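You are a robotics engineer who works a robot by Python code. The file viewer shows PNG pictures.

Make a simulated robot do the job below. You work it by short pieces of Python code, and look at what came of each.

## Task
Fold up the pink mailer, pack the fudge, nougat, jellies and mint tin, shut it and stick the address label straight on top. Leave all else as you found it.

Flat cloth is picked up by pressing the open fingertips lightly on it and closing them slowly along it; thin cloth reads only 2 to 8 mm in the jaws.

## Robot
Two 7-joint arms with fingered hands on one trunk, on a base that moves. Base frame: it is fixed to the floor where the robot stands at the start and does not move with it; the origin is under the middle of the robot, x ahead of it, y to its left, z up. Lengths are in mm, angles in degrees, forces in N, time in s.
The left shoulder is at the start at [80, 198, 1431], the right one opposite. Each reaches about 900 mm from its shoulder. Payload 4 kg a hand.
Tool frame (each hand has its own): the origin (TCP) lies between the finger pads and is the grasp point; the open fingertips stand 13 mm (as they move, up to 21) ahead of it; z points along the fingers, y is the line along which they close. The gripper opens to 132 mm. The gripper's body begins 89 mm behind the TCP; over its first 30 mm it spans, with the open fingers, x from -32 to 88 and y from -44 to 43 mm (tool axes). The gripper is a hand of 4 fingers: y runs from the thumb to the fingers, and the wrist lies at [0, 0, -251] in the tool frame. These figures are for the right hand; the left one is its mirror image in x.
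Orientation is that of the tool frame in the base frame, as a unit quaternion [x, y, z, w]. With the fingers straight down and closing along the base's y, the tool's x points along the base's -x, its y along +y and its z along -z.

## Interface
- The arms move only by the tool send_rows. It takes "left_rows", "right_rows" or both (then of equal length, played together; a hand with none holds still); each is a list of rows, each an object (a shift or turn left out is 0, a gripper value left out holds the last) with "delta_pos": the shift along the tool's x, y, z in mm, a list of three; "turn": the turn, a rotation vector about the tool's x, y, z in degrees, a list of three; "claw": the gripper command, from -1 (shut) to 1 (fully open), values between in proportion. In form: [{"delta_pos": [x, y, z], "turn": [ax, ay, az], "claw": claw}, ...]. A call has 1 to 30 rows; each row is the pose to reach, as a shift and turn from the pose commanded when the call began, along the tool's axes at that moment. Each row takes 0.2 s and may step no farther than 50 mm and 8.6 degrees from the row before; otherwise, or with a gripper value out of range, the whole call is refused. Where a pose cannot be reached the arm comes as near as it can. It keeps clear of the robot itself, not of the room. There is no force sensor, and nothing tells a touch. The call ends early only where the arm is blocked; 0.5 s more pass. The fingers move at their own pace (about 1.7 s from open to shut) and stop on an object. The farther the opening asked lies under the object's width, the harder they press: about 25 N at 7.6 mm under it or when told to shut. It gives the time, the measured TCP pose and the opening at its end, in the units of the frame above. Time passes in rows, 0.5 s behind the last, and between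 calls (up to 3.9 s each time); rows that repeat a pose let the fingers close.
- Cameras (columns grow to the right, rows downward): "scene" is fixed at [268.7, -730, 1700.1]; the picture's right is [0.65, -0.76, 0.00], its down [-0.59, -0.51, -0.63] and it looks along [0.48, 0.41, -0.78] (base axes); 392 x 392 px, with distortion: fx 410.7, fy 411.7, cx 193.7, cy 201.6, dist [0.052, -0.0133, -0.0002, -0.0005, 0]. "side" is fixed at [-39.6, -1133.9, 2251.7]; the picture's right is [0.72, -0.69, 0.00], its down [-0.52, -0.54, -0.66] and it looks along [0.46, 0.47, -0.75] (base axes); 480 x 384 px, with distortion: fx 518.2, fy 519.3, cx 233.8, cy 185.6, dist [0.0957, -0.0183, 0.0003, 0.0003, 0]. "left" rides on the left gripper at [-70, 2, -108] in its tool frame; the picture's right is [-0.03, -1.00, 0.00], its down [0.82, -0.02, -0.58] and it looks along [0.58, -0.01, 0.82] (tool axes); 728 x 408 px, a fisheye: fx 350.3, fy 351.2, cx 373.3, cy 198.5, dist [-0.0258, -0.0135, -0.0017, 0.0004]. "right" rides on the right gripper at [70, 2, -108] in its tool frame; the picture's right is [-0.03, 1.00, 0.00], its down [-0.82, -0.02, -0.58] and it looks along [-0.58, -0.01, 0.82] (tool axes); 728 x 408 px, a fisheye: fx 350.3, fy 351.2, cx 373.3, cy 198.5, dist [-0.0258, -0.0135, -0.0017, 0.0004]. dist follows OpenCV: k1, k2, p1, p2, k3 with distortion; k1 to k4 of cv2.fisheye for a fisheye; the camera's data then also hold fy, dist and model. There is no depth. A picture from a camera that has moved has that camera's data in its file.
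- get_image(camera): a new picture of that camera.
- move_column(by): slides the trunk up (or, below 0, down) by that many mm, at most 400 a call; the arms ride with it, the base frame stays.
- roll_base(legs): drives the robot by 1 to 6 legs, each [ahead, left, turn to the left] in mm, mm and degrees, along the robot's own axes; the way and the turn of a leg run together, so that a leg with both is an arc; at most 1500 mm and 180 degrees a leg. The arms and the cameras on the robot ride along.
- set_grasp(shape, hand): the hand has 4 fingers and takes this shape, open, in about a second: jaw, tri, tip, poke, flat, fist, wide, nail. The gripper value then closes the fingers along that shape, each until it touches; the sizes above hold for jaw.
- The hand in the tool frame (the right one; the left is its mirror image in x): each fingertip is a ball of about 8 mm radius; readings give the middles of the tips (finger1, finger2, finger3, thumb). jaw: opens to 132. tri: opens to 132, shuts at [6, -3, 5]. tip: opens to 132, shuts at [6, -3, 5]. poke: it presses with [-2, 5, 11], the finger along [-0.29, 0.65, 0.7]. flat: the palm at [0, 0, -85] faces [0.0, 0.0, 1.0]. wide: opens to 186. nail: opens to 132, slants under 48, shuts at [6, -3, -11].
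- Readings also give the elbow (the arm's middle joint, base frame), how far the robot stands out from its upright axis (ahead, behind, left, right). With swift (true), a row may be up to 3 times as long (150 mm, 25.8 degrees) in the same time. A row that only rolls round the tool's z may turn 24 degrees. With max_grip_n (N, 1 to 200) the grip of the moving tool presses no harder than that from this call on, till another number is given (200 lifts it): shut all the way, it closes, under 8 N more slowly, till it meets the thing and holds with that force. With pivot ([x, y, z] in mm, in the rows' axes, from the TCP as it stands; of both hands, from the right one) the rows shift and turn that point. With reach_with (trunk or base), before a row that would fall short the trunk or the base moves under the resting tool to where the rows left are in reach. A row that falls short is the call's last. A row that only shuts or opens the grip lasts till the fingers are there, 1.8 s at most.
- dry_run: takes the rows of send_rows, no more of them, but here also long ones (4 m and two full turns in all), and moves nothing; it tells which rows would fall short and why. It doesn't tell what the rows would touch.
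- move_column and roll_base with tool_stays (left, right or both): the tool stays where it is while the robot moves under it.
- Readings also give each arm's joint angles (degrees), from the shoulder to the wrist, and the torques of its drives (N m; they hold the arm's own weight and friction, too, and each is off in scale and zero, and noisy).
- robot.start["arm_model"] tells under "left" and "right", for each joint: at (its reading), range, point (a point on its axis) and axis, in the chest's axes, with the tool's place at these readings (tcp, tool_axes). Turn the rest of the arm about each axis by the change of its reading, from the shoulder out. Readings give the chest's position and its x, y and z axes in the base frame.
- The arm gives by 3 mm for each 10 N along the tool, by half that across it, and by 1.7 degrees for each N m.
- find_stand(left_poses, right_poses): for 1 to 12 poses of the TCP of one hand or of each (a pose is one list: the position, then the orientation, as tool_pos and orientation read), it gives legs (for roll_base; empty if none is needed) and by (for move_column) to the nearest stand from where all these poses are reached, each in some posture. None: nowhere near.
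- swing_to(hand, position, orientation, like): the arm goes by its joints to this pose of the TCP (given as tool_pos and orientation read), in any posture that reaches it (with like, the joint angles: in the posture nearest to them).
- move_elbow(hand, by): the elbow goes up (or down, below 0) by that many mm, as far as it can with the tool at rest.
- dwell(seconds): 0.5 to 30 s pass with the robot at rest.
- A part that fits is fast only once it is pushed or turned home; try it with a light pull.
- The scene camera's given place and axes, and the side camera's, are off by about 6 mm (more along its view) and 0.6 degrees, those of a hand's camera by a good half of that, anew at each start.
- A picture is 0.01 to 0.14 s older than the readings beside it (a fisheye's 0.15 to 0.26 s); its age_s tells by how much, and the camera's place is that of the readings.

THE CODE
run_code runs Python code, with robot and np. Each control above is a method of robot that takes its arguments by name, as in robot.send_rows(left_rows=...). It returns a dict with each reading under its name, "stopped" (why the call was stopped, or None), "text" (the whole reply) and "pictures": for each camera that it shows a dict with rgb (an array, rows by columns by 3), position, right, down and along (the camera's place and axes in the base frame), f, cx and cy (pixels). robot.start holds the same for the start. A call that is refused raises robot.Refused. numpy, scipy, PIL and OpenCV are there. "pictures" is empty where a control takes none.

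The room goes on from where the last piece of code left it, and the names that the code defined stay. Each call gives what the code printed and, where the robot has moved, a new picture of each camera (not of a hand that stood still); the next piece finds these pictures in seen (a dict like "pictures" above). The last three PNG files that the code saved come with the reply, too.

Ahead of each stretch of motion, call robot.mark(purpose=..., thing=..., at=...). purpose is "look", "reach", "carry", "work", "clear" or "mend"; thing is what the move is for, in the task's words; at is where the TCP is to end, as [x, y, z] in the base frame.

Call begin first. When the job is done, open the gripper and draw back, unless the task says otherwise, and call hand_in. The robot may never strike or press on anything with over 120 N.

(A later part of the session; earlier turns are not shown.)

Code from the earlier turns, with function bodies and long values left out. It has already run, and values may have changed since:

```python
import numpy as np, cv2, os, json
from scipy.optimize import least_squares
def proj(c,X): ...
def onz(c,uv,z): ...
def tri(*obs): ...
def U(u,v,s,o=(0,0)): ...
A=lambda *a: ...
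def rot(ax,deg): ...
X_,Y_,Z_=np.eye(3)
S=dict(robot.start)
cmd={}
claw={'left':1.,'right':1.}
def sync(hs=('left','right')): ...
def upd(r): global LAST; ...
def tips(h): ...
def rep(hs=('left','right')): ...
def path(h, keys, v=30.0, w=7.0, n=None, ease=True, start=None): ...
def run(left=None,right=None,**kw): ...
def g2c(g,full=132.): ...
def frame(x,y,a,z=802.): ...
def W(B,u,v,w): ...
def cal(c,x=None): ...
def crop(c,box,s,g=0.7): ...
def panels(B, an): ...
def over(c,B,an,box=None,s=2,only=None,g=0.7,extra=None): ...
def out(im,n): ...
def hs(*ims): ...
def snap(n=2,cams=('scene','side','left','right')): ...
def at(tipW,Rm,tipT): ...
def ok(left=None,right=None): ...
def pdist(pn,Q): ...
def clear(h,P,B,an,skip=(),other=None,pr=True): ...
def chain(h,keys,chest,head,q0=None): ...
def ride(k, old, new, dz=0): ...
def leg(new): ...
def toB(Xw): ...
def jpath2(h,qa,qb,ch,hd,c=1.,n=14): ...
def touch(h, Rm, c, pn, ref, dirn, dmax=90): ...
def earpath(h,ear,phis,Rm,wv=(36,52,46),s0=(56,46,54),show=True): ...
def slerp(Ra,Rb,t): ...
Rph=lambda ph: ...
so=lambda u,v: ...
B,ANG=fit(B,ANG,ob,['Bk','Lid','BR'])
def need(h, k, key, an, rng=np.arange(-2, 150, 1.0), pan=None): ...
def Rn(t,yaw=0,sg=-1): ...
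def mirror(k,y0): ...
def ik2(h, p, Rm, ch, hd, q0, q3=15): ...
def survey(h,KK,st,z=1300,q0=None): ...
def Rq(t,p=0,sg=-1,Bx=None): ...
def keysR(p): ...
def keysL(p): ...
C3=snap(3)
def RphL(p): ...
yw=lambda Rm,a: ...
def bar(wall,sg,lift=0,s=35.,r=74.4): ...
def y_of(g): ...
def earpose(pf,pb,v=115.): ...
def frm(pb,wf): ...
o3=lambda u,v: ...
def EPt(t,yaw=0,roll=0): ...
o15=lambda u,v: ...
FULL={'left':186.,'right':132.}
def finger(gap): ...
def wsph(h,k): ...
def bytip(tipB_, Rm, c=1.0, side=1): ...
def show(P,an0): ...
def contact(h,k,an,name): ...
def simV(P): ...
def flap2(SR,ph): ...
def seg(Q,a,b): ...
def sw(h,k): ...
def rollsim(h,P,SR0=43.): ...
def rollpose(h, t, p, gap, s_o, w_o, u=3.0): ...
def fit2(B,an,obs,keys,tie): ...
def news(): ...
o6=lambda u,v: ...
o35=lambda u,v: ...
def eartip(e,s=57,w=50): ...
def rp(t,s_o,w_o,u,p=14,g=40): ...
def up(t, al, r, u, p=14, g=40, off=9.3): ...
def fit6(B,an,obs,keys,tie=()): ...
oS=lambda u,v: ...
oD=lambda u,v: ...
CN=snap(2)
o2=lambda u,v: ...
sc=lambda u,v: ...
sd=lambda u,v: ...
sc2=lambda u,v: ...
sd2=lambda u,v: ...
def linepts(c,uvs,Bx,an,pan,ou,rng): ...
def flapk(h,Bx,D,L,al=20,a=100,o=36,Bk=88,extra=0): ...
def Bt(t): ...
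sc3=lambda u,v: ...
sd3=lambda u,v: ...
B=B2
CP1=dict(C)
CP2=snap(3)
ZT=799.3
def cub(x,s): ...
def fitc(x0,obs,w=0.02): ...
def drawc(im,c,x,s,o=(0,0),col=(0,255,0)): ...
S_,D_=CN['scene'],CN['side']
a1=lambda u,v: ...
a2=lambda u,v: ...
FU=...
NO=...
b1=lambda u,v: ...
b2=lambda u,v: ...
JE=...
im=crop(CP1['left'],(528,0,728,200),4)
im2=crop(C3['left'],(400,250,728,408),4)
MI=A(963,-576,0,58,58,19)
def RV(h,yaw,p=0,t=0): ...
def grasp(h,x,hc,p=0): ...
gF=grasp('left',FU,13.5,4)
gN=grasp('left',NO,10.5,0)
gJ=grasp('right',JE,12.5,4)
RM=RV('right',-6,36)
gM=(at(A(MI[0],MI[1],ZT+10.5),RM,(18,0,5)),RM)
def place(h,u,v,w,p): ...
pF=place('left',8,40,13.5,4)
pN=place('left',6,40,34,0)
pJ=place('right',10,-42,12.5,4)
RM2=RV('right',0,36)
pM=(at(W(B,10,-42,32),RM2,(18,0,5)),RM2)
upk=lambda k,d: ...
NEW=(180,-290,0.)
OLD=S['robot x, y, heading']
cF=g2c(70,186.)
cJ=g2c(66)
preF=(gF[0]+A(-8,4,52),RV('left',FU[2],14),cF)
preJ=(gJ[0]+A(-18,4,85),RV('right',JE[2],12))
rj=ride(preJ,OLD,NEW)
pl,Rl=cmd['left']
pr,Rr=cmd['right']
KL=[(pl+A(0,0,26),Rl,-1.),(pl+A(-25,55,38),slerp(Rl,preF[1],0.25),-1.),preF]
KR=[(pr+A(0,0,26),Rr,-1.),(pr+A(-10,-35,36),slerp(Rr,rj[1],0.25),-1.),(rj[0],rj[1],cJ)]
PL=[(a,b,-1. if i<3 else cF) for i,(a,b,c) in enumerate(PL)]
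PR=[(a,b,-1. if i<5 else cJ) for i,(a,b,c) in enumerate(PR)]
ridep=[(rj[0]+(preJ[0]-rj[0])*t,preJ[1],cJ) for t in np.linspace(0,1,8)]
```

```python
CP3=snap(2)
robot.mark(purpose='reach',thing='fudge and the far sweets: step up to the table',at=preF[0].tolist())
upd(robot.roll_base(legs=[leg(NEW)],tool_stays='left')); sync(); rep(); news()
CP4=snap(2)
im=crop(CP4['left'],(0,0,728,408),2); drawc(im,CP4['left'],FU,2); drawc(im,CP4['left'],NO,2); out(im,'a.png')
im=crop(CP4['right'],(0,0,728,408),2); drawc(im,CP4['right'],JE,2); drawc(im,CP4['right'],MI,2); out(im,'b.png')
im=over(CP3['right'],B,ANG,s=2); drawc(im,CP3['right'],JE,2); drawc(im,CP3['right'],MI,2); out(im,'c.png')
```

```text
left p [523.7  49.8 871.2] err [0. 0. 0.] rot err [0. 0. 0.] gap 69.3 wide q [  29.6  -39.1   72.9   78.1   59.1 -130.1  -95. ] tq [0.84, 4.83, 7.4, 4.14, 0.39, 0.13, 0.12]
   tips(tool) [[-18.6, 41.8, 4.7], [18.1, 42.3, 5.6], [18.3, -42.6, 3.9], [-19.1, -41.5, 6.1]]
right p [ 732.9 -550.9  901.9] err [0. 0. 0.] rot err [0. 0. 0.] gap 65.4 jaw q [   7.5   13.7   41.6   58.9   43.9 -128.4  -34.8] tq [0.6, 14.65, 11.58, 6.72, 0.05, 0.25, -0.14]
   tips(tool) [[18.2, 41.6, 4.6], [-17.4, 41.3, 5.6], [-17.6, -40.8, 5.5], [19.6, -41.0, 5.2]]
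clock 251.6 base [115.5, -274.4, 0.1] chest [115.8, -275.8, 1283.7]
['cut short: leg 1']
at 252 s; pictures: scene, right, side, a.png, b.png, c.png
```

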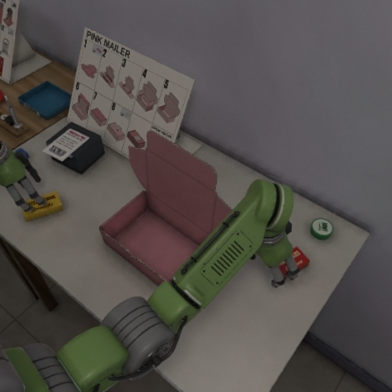

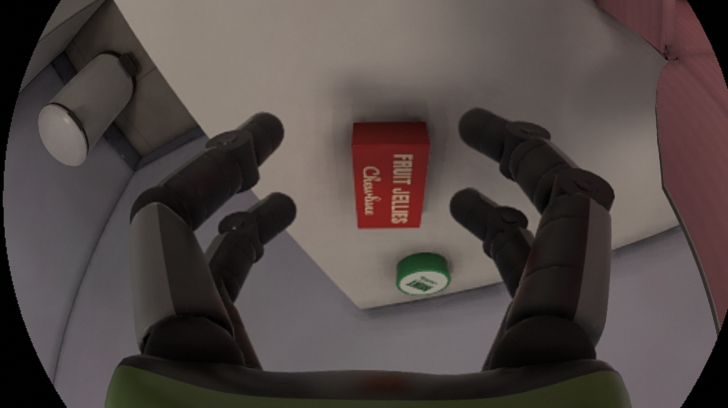

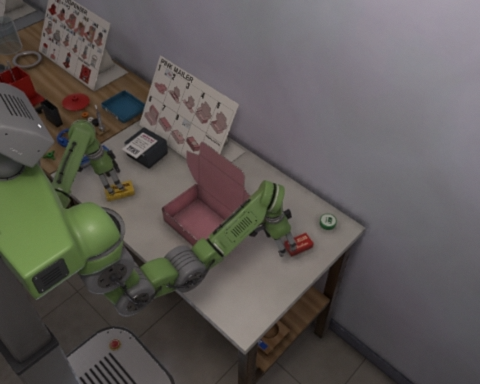

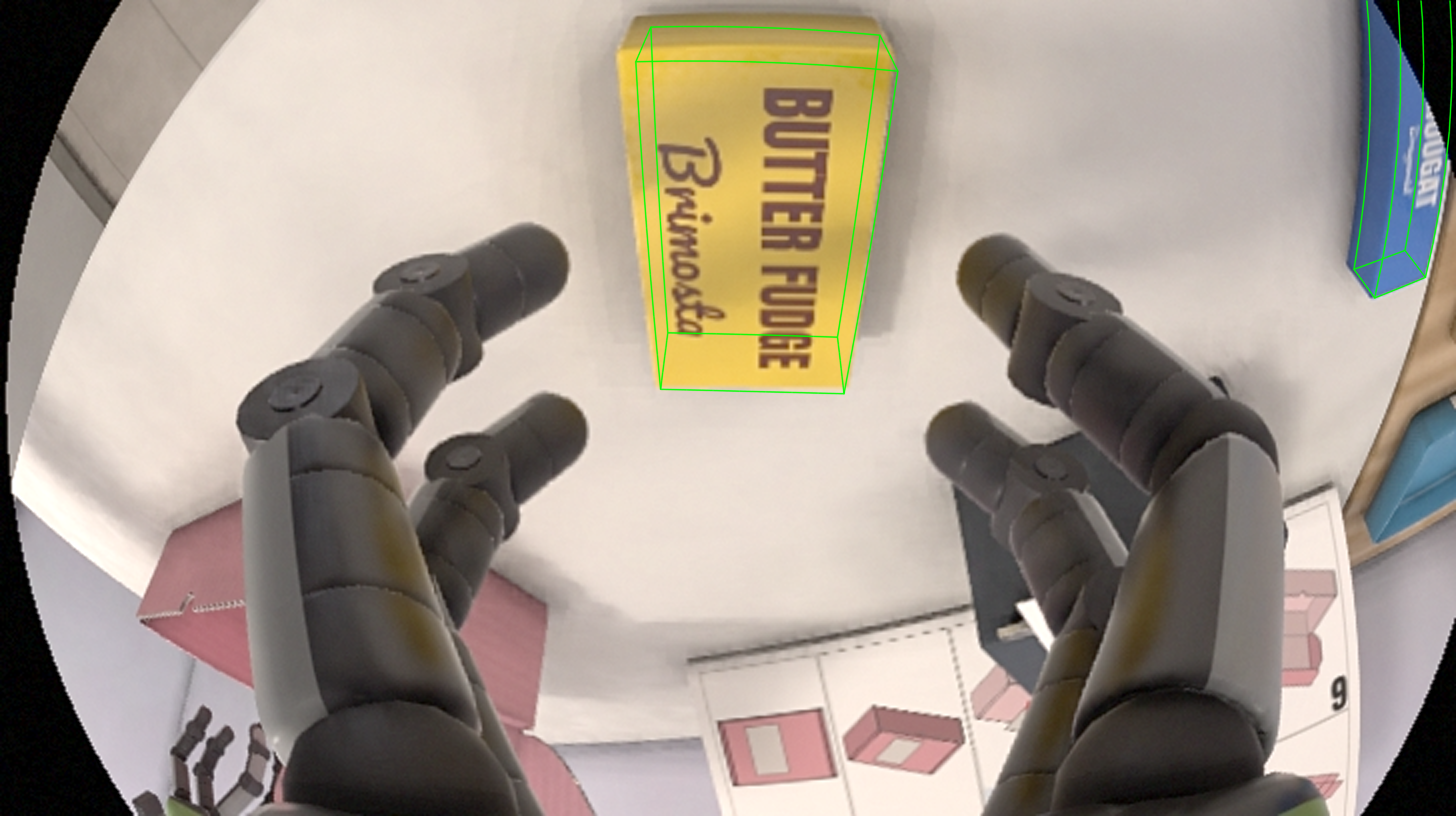

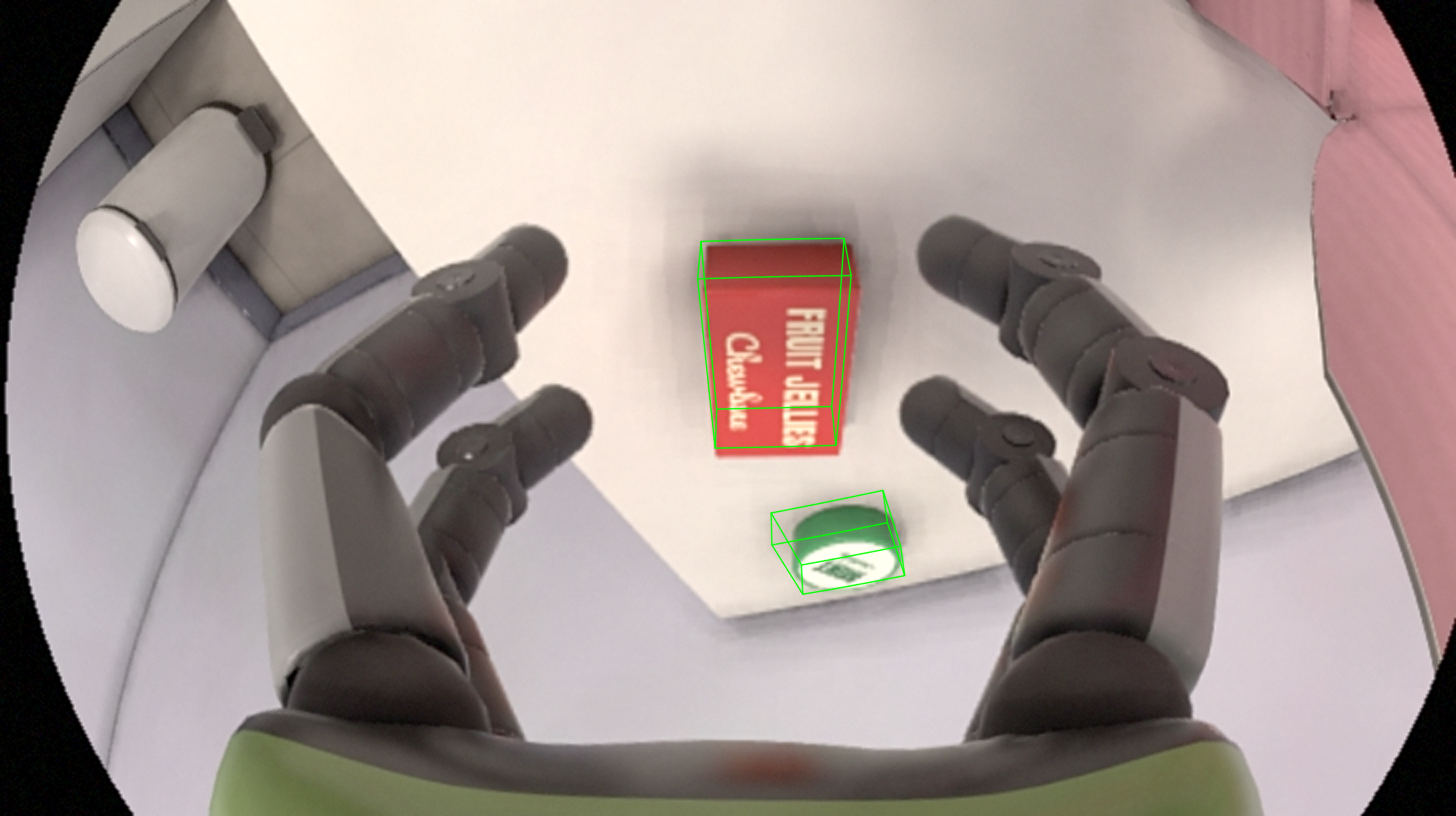

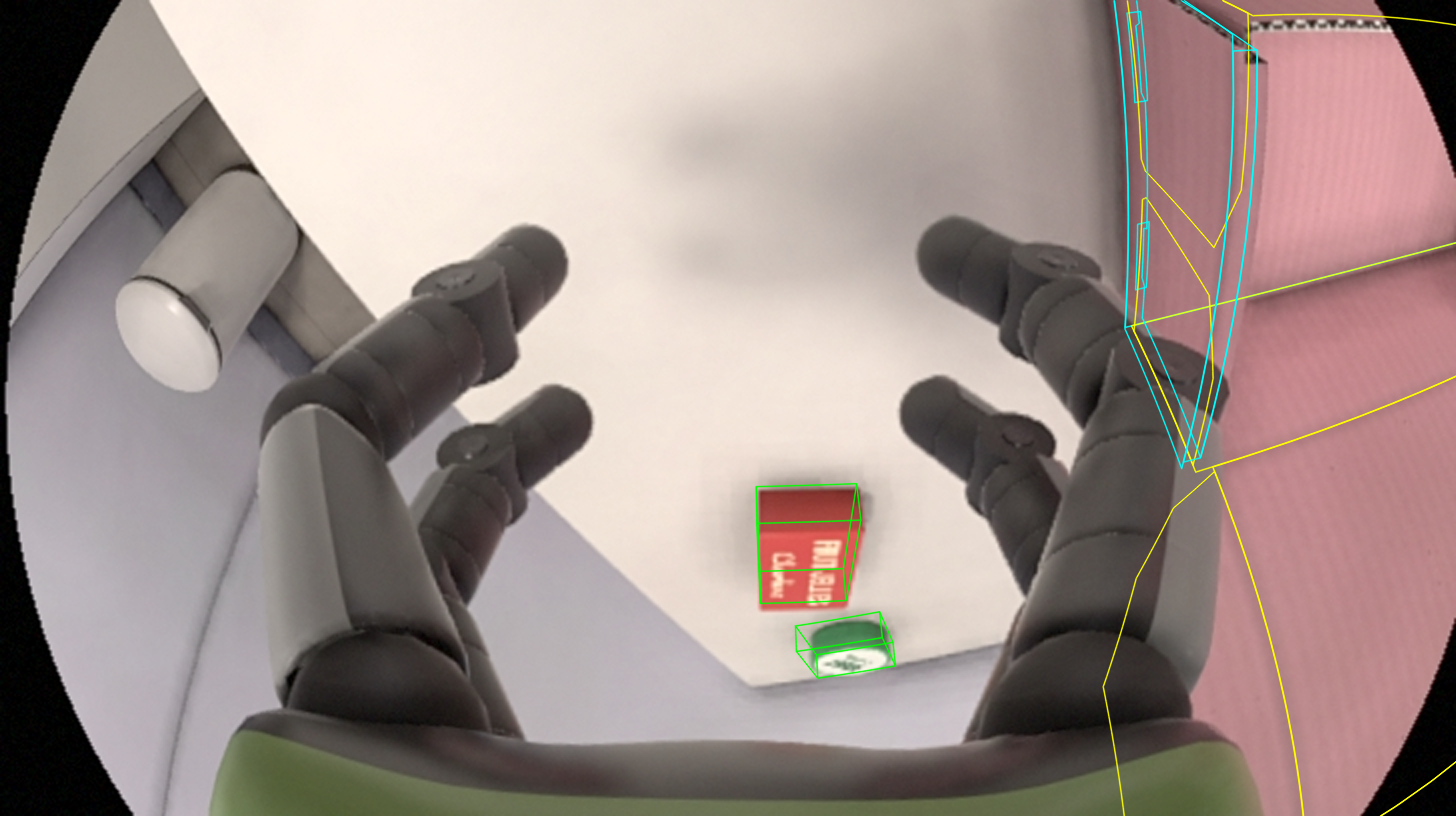

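```python
print([l for l in LAST['text'].split('\n') if 'cut' in l or 'stop' in l], LAST.get('stopped'))
c=CP4['left']
FU=fitc(FU,[(c,o2(619,46),(-1,-1,1)),(c,o2(896,55),(-1,1,1)),(c,o2(657,389),(1,-1,1)),(c,o2(847,389),(1,1,1)),(c,o2(633,15),(-1,-1,0)),(c,o2(878,17),(-1,1,0)),(CP1['left'],o2(1307,62),(1,-1,1)),(CP1['left'],o2(1267,45),(1,-1,0)),(CP1['left'],o2(1372,157),(1,1,1))],w=0.3)
c=CP4['right']; c3=CP3['right']
JE=fitc(JE,[(c,o2(703,286),(-1,-1,1)),(c,o2(860,286),(-1,1,1)),(c,o2(716,456),(1,-1,1)),(c,o2(841,455),(1,1,1)),(c,o2(707,246),(-1,-1,0)),(c,o2(852,243),(-1,1,0)),(c3,o2(759,610),(1,-1,1)),(c3,o2(847,608),(1,1,1)),(c3,o2(757,489),(-1,-1,0)),(c3,o2(864,526),(-1,1,1))],w=0.2)
gF=grasp('left',FU,13.5,4)
cF=claw['left']
P1=path('left',[(gF[0]+A(-1,0.5,20),RV('left',FU[2],6),cF),gF+(cF,)],v=14,w=4)
print(len(P1),ok(left=P1))
pF=place('left',6,38,13.5,4)
K2=[(gF[0]+A(0,0,35),RV('left',FU[2],8)),(A(560,-45,925),RV('left',-16,16)),(W(B,-2,60,118),RV('left',-3,14)),(W(B,4,40,70),RV('left',0.3,7)),pF]
P2=path('left',[k+(g2c(52,186.),) for k in K2],v=35,w=6,start=gF+(g2c(52,186.),))
clear('left',P2,B,ANG,skip=('base',)); print(len(P2),ok(left=P1+P2))
def itemclear(P,x,g,Bx=None):
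    # clearance of the held item's corners and edges from the box
    Q=np.array([cub(x,(a,b,z)) for a in np.linspace(-1,1,7) for b in np.linspace(-1,1,5) for z in(0,1)]); Ql=(Q-g[0])@g[1]
    pn={k:v for k,v in panels(Bx or B,ANG).items() if not k.startswith('slot') and k!='base'}; o=[]
    for k in P:
        Qw=k[0]+Ql@k[1].T; d={n:pdist(p,Qw).min() for n,p in pn.items()}; n=min(d,key=d.get); o.append('%s:%d/%d'%(n,d[n],Qw[:,2].min()-ZT))
    print(' '.join(o))
itemclear(P2,FU,gF)
```

```text
['cut short: leg 1'] None
[528.3  47.4 -25.2  99.6  54.4  22.9] [0.7 2.1 0.4 0.8 1.5 0.5 1.4 0.5 1.1]
[ 820.9 -566.5  -18.    86.1   49.8   23.2] [0.6 0.2 0.4 0.9 0.8 0.5 1.  1.  1.2 1.2]
5 every row is in reach
left table:12 table:32 table:57 table:83 table:102 SL:85 TL:61 TL:37 TL:32 TL:34 TL:28 TL:30 IL:24 IL:13 IL:6 IL:6
16 every row is in reach
SL:164/6 SL:163/25 SL:158/49 SL:136/74 SL:109/92 SL:86/97 SL:62/97 TL:38/97 TL:22/96 TL:20/96 TL:19/94 IL:29/90 Bk:26/58 Bk:22/28 Bk:21/9 Bk:20/2
at 252 s; pictures: scene, side
```

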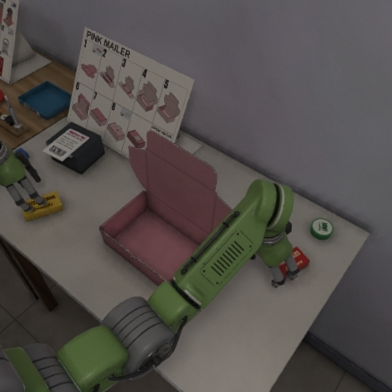

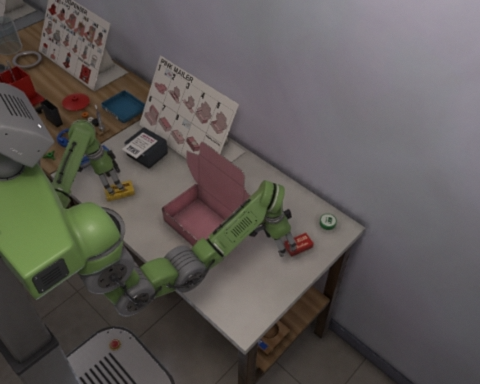

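```python
robot.mark(purpose='reach',thing='fudge',at=gF[0].tolist())
run(left=P1+[gF+(-1.,)],max_grip_n=15); rep(['left']); print(tips('left'))
C=snap(2,('left',)); im=crop(C['left'],(0,0,728,408),2); drawc(im,C['left'],FU,2); out(im,'a.png')
```

```text
left p [528.1  47.9 815.9] err [ 0.1  0.3 -1.9] rot err [-0.1 -0.1  0. ] gap 48.9 wide q [  22.8  -31.4   66.6   69.6   48.7 -127.6  -92. ] tq [1.24, 5.98, 7.39, 4.23, 0.31, -0.03, 0.09]
   tips(tool) [[-18.3, 32.3, 5.1], [18.2, 33.0, 4.4], [18.2, -31.8, 5.6], [-19.2, -32.1, 5.0]]
clock 254.3 base [115.5, -274.4, 0.1] chest [116.4, -274.9, 1283.8]
[[498.2  26.3 809.5]
 [530.8  10.2 812.8]
 [558.4  68.8 811.6]
 [524.8  84.9 809.5]]
at 254 s; pictures: scene, left, side, a.png
```

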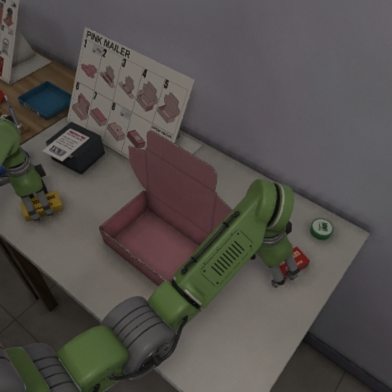

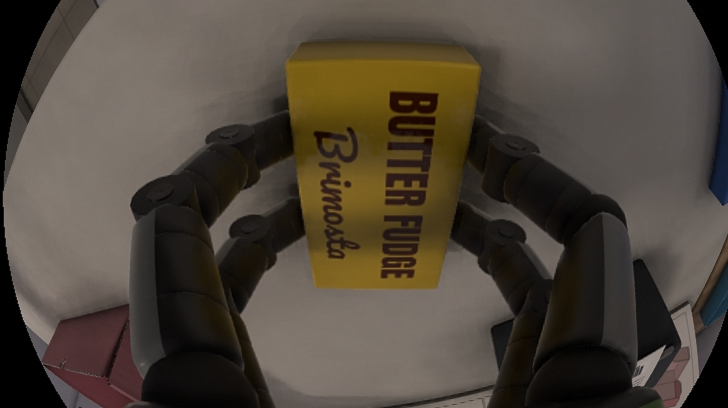

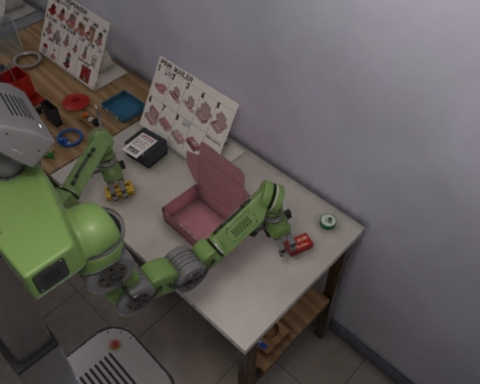

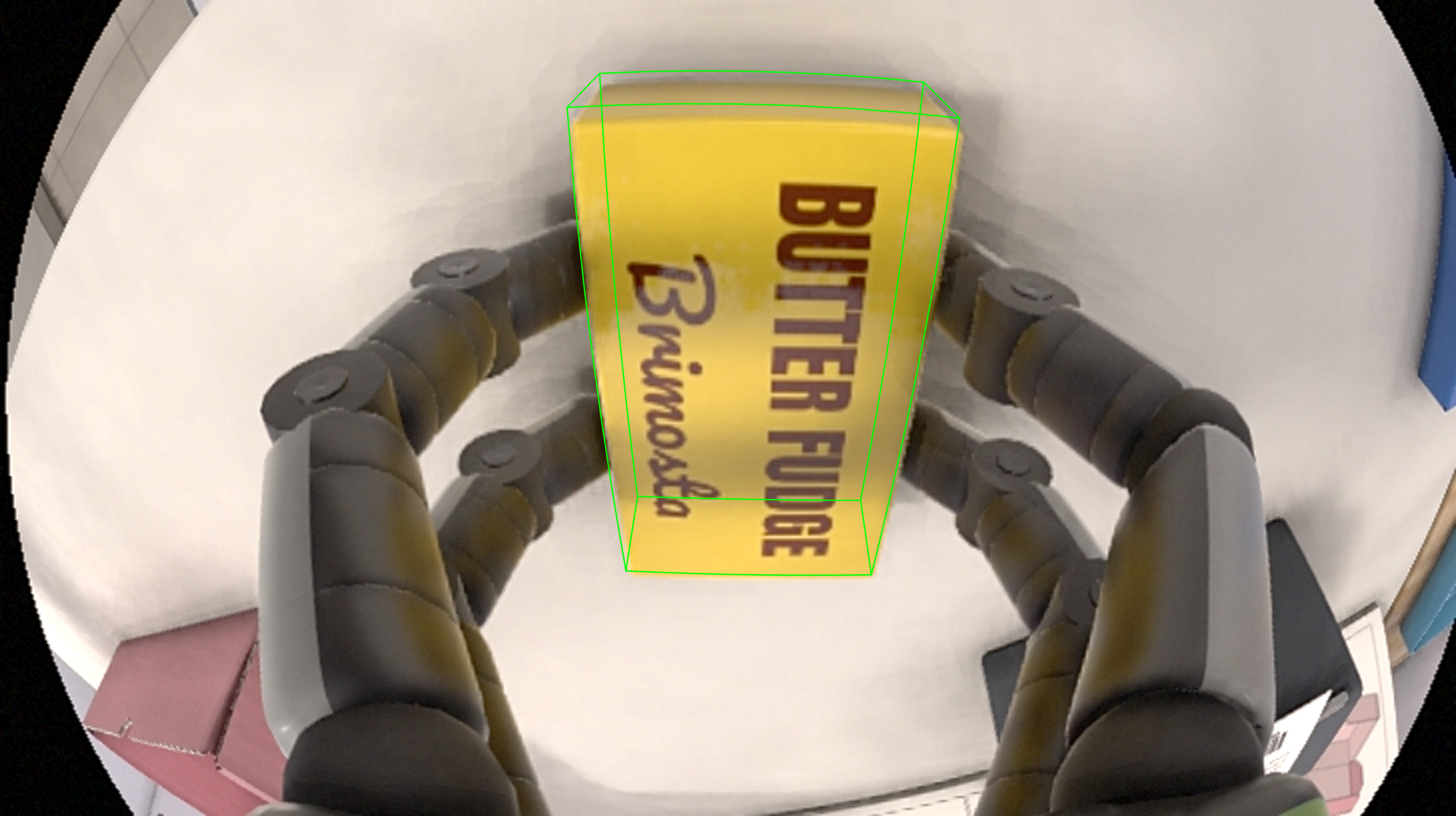

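```python
pF=place('left',6,38,12.3,4); K2[-1]=pF
P2=path('left',[k+(-1.,) for k in K2],v=35,w=6)
robot.mark(purpose='carry',thing='fudge',at=pF[0].tolist())
run(left=P2); rep(['left']); print(np.round(toB(tips('left')),1))
C=snap(2,('left','scene')); im=over(C['left'],B,ANG,s=2,only=('base','F','Bk','IL','IR')); out(im,'a.png')
```

```text
STOPPED: stopped in row 7 (left hand): the arm was blocked (arm near the robot's body); the commanded pose is now the measured one
clock: 256.0
left_tool_pos: [549.2, -10.6, 912.8]
left_orientation: [0.98, -0.16, 0.116, 0.015]
left_finger_gap: 48.9
left_shape: wide
left_fingertips: [[-18.3, 32.3, 5.1], [18.2, 33.0, 4.4], [18.2, -31.8, 5.6], [-19.2, -32.1, 5.0]]
left_joint angles: [15.5, -41.0, 79.4, 80.0, 58.4, -135.9, -70.3]
left_joint torques: [1.47, 5.78, 7.68, 3.86, 0.37, 0.15, 0.04]
left_elbow: [214.1, -69.9, 1045.8]
right_tool_pos: [733.2, -550.5, 901.7]
right_orientation: [0.149, 0.983, -0.017, 0.103]
right_finger_gap: 65.4
right_shape: jaw
right_fingertips: [[18.2, 41.6, 4.6], [-17.4, 41.3, 5.6], [-17.6, -40.8, 5.5], [19.6, -41.0, 5.2]]
right_joint angles: [7.5, 13.3, 43.2, 57.8, 44.0, -128.6, -34.7]
right_joint torques: [0.58, 14.16, 11.44, 7.42, 0.08, 0.2, -0.07]
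right_elbow: [389.5, -498.2, 1054.0]
left joints allow a turn about the tool's z of: [120.0, 0.0]
trunk travel left (down, up): [-691.0, 149.0]
robot x, y, heading: [115.5, -274.4, 0.1]
stands out: [662.0, 275.0, 343.0, 349.0]
chest position: [116.8, -275.5, 1280.4]
chest axes: [[1.0, 0.0012, -0.0021], [-0.0012, 1.0, -0.0006], [0.0021, 0.0006, 1.0]]
stopped in row 7 (left hand): the arm was blocked (arm near the robot's body); the commanded pose is now the measured one
left p [549.2 -10.6 912.8] err [0. 0. 0.] rot err [0. 0. 0.] gap 48.9 wide q [  15.5  -41.    79.4   80.    58.4 -135.9  -70.3] tq [1.47, 5.78, 7.68, 3.86, 0.37, 0.15, 0.04]
   tips(tool) [[-18.3, 32.3, 5.1], [18.2, 33.0, 4.4], [18.2, -31.8, 5.6], [-19.2, -32.1, 5.0]]
clock 256.0 base [115.5, -274.4, 0.1] chest [116.8, -275.5, 1280.4]
[[-116.6  247.6  101.5]
 [ -83.3  235.5  110.7]
 [ -62.2  296.8  110. ]
 [ -96.7  308.8  101.9]]
at 256 s; pictures: scene, left, side, a.png
```

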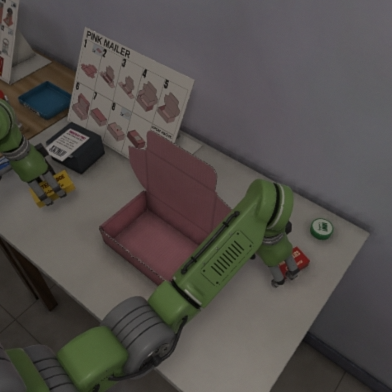

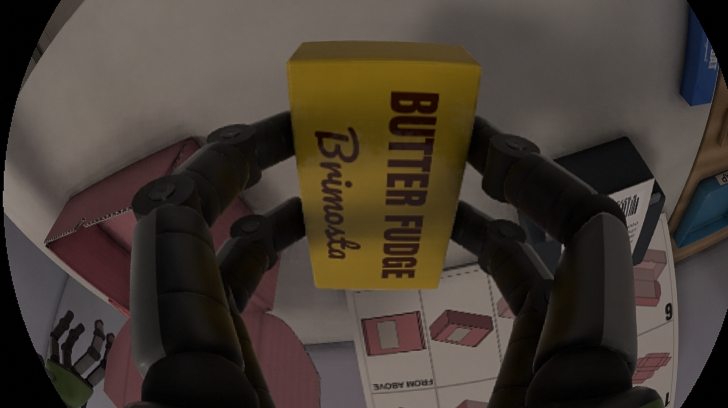

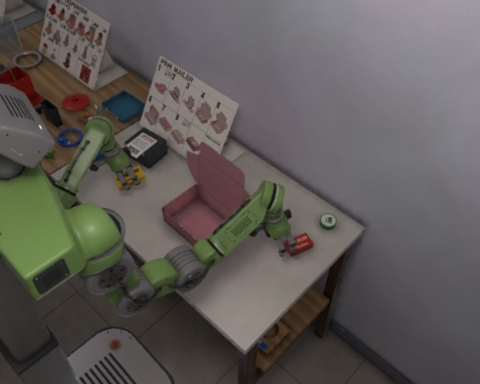

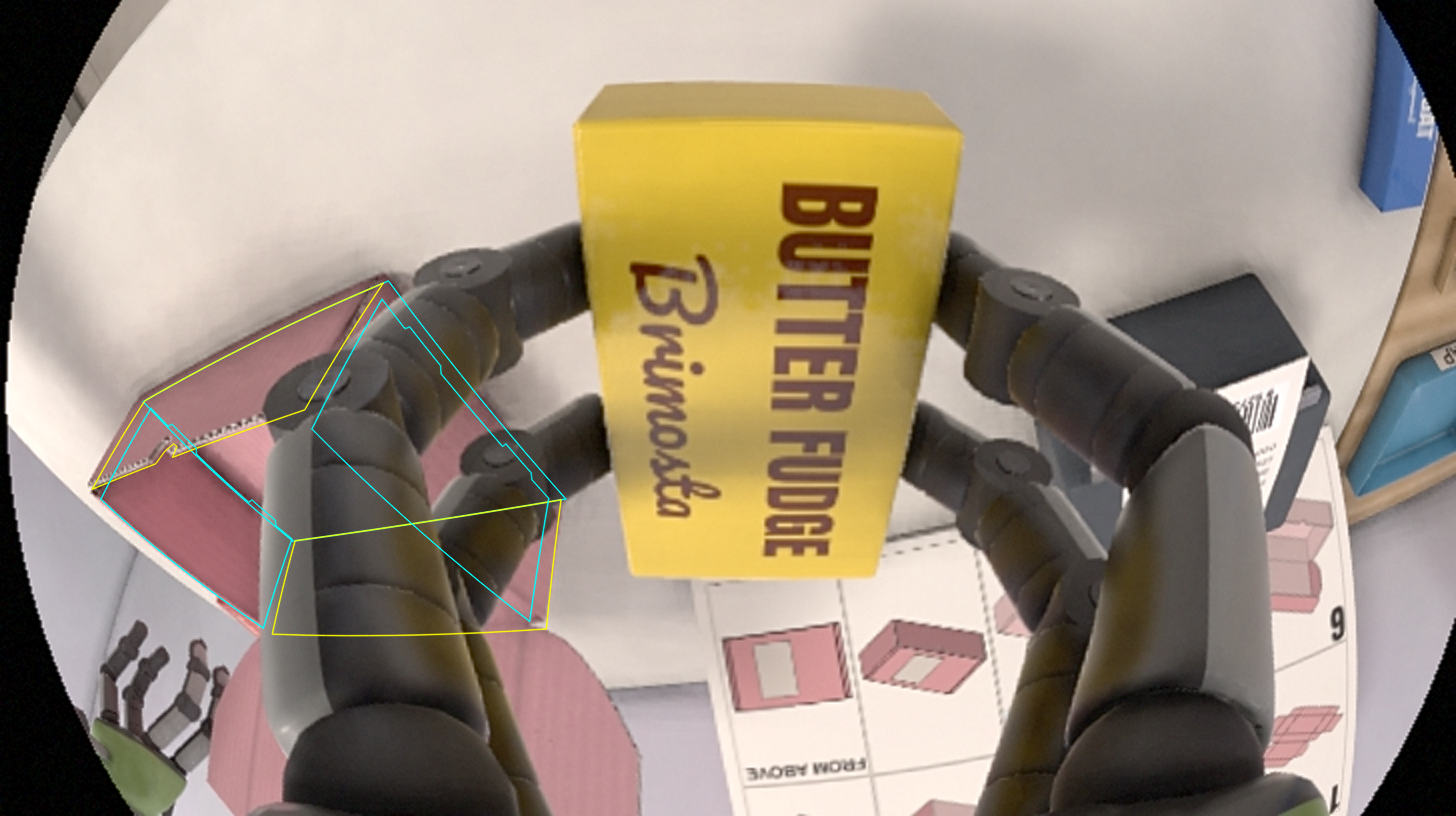

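```python
K2=[(A(600,-55,917),RV('left',-12,11)),(W(B,2,70,114),RV('left',-2,9)),(W(B,5,40,70),RV('left',0.3,6)),pF]
P2=path('left',[k+(-1.,) for k in K2],v=33,w=6)
print([np.round(o[0][[0,1,2,5]]).astype(int).tolist() for o in chain('left',[k[:2] for k in P2],None,None)])
clear('left',[(a,b,g2c(50,186.)) for a,b,c in P2],B,ANG,skip=('base',)); itemclear(P2,FU,(gF[0]-A(0,0,1.9),gF[1])); print(ok(left=P2))
robot.mark(purpose='carry',thing='fudge',at=pF[0].tolist())
run(left=P2); rep(['left']); print(np.round(toB(tips('left')),1))
C=snap(2,('left','scene')); im=over(C['left'],B,ANG,s=2,only=('base','F','Bk','IL','IR')); out(im,'a.png')
```

```text
[[14, -39, 80, -136], [11, -36, 80, -136], [7, -30, 80, -136], [2, -27, 80, -135], [-3, -24, 80, -134], [-8, -20, 79, -133], [-13, -16, 78, -132], [-17, -13, 77, -132], [-20, -9, 75, -131], [-21, -5, 69, -126], [-21, -3, 64, -122], [-21, -2, 61, -119], [-21, -1, 60, -118]]
left table:97 table:99 SL:82 SL:61 TL:37 TL:25 TL:34 TL:25 TL:24 IL:24 IL:13 IL:7 table:6
SL:111/89 SL:101/91 SL:84/94 SL:62/95 TL:39/95 TL:20/95 TL:19/95 TL:19/95 IL:27/88 Bk:25/57 Bk:22/29 Bk:21/9 Bk:20/3
every row is in reach
left p [ 646.5 -244.9  819.1] err [ 0. -0.  0.] rot err [ 0.3 -0.2  0.2] gap 49.1 wide q [ -21.3   -2.5   62.6   38.5   37.  -116.2  -29.8] tq [1.09, 10.91, 7.72, 3.6, 0.15, -0.18, 0.1]
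   tips(tool) [[-18.3, 32.3, 5.1], [18.2, 33.0, 4.4], [18.2, -31.8, 5.6], [-19.2, -32.1, 5.0]]
clock 258.9 base [115.5, -274.4, 0.1] chest [116.4, -275.5, 1280.0]
[[-12.1   5.7  10.7]
 [ 24.3   5.   14.1]
 [ 24.1  69.9  13.2]
 [-13.2  70.   11.1]]
at 259 s; pictures: scene, left, side, a.png
```

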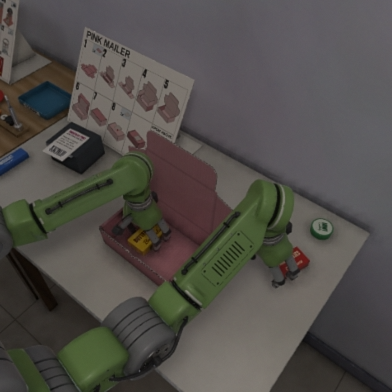

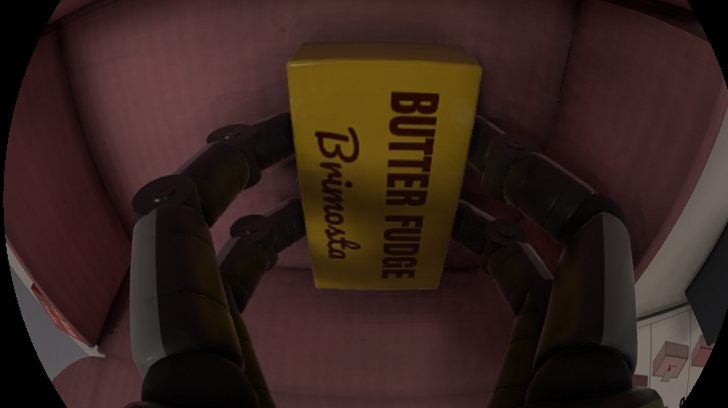

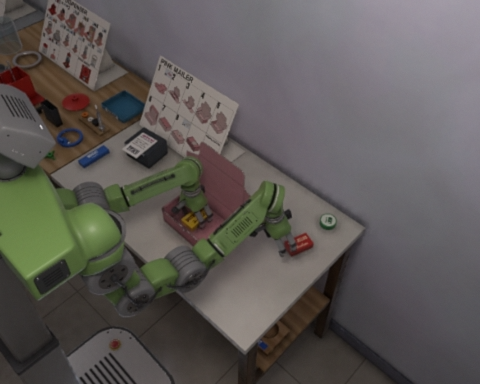

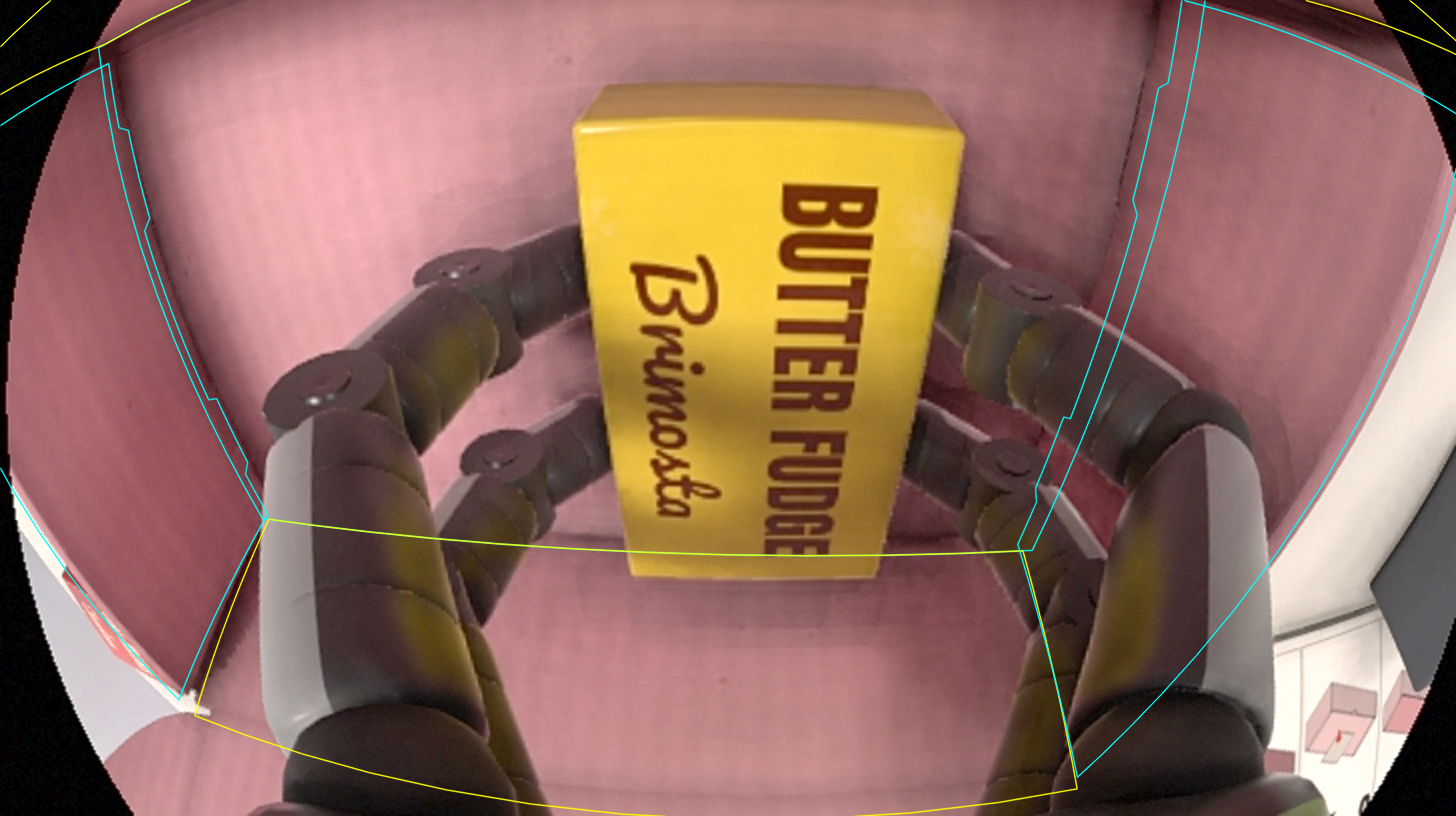

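```python
cS,cD,cL=cal(S_),cal(D_),cal(CP1['left'])
LNR=tri((cS,a1(497,252)),(cD,a2(1495,308)),(cL,o2(1443,378))); LFR=tri((cS,a1(718,65)),(cD,a2(1663,165)),(cL,o2(1342,586)))
print(LNR,LFR)
z=LNR[0][2]; print(onz(cS,a1(342,168),z),onz(cD,a2(1383,235),z),onz(cD,a2(1543,102),LFR[0][2]))
print('printer foot',onz(cS,a1(652,350),ZT),onz(cS,a1(838,185),ZT),onz(cS,a1(412,222),ZT))
out(hs(crop(CP1['left'],(590,150,728,330),6),crop(CP2['left'],(590,150,728,330),6)),'a.png')
```

```text
(array([645.7,  86.3, 870.3]), [0.4, 0.2, 0.8]) (array([762.2, 107.7, 867. ]), [0.5, 0.2, 1.3])
[637.4 163.2 870.3] [637.2 160.  870.3] [749.  183.1 867. ]
printer foot [684.2  72.8 799.3] [787.9  85.8 799.3] [668.2 194.6 799.3]
at 259 s; pictures: a.png
```

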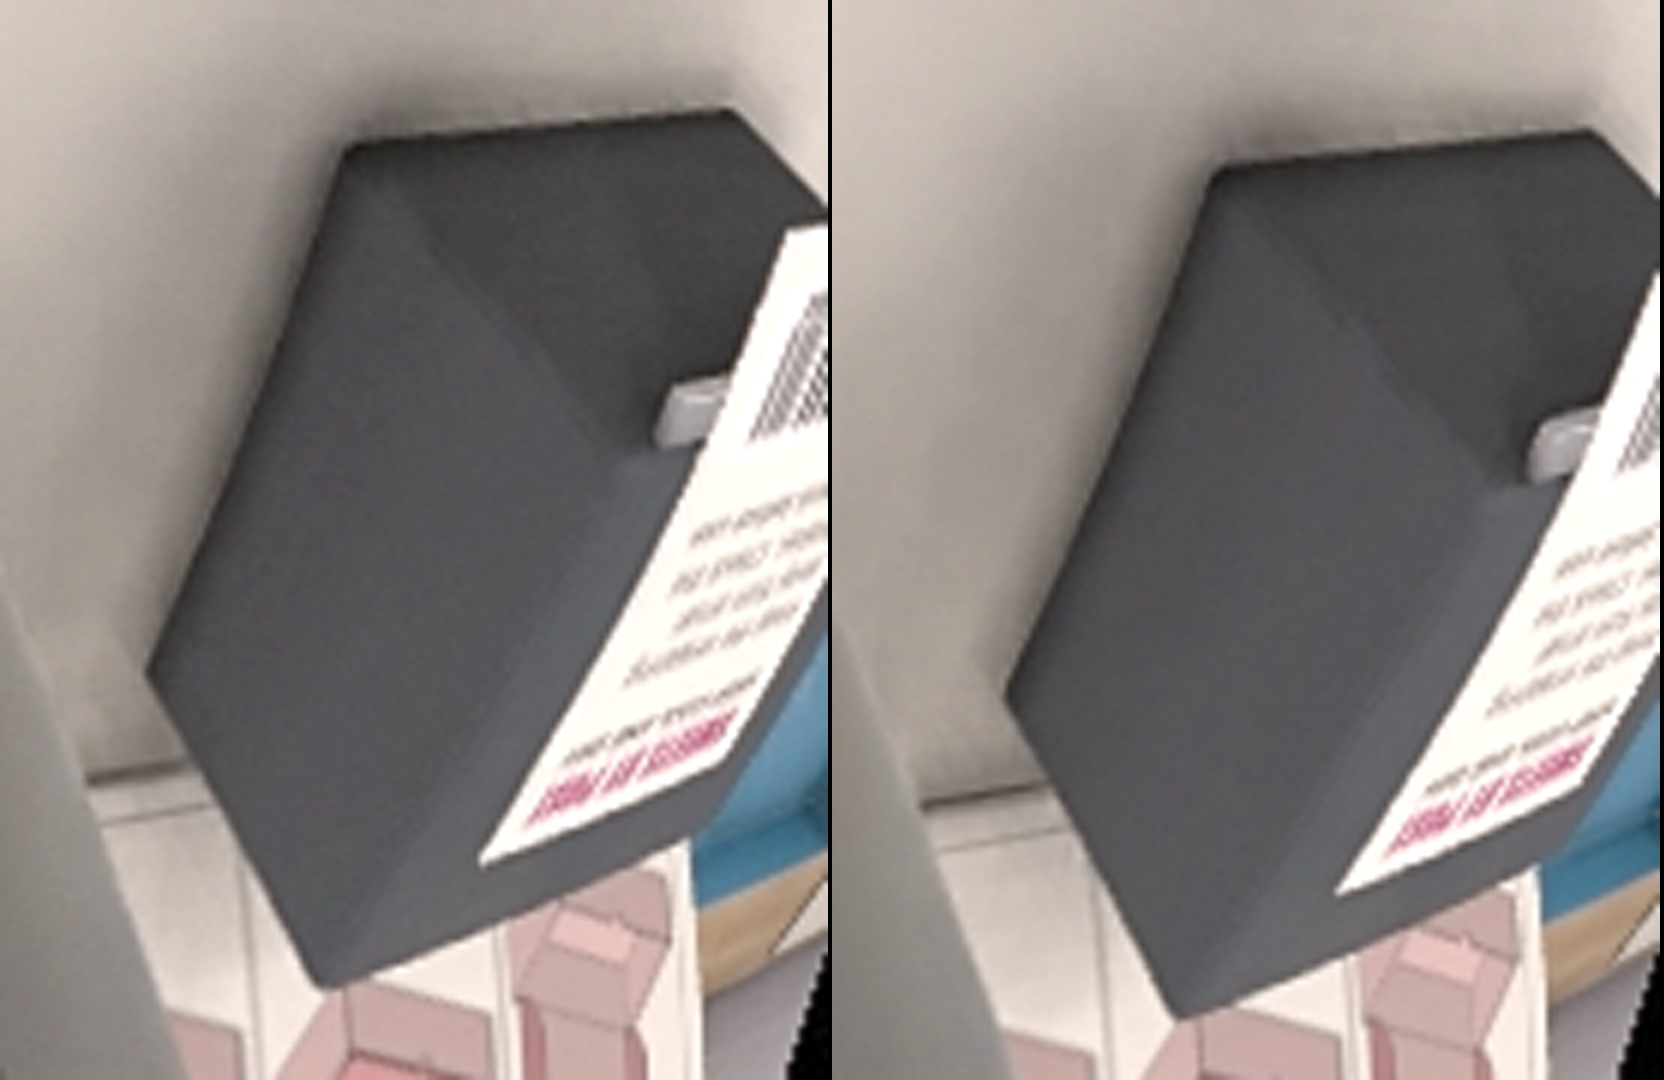

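```python
c59=g2c(59,186.); cN=g2c(47,186.)
p,Rm=cmd['left']
preN=(A(562,263,862),RV('left',NO[2],8))
K=[(W(B,5,39,60),RV('left',0.3,5)),(W(B,2,62,108),RV('left',0,8)),(A(615,-40,918),RV('left',0,7)),(A(595,120,918),RV('left',0,7)),(A(570,245,895),RV('left',1,8)),preN]
P=path('left',[k+(c59,) for k in K],v=42,w=6,start=(p,Rm,c59))
P=[(a,b,c59 if i<4 else cN) for i,(a,b,c) in enumerate(P)]
print([np.round(o[0][[0,1,2,5]]).astype(int).tolist() for o in chain('left',[k[:2] for k in P],None,None)])
clear('left',P,B,ANG,skip=('base',)); print(ok(left=P))
robot.mark(purpose='clear',thing='fudge',at=W(B,2,62,108).tolist())
run(left=[(p,Rm,c59)]); print(S['left_finger_gap']); assert S['left_finger_gap']>55
robot.mark(purpose='reach',thing='nougat',at=preN[0].tolist())
run(left=P); rep(['left'])
CP5=snap(2); im=crop(CP5['left'],(0,0,728,408),2); drawc(im,CP5['left'],NO,2); out(im,'a.png')
out(hs(over(CP5['scene'],B,ANG,(80,120,260,300),5),over(CP5['side'],B,ANG,(150,135,270,265),7)),'b.png')
```

```text
[[-21, -2, 63, -118], [-21, -3, 67, -121], [-21, -7, 74, -127], [-18, -11, 79, -130], [-14, -15, 81, -132], [-9, -19, 83, -133], [-3, -21, 84, -135], [3, -23, 84, -136], [9, -23, 84, -137], [15, -21, 83, -138], [20, -19, 81, -138], [26, -16, 79, -138], [31, -12, 76, -138], [36, -7, 72, -137], [41, -2, 67, -134], [44, 2, 62, -131], [45, 3, 58, -127], [45, 3, 57, -126]]
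left IL:4 IL:12 IL:18 TL:20 TL:26 TL:25 TL:42 SL:77 table:104 table:104 table:104 table:104 table:103 table:98 table:90 table:77 table:56 table:48
every row is in reach
57.8
left p [562.1 262.3 862.1] err [ 0.1 -0.7  0.1] rot err [ 0.   0.2 -0.2] gap 47.5 wide q [  45.7    2.7   57.9   46.1   50.2 -126.   -89.1] tq [0.77, 11.39, 8.39, 4.13, 0.24, 0.15, 0.15]
   tips(tool) [[-17.5, 31.3, 5.3], [18.0, 31.7, 5.3], [18.6, -32.0, 5.4], [-18.7, -32.2, 5.0]]
clock 264.2 base [115.4, -274.4, 0.1] chest [117.1, -273.5, 1279.1]
at 264 s; pictures: scene, left, side, a.png, b.png
```

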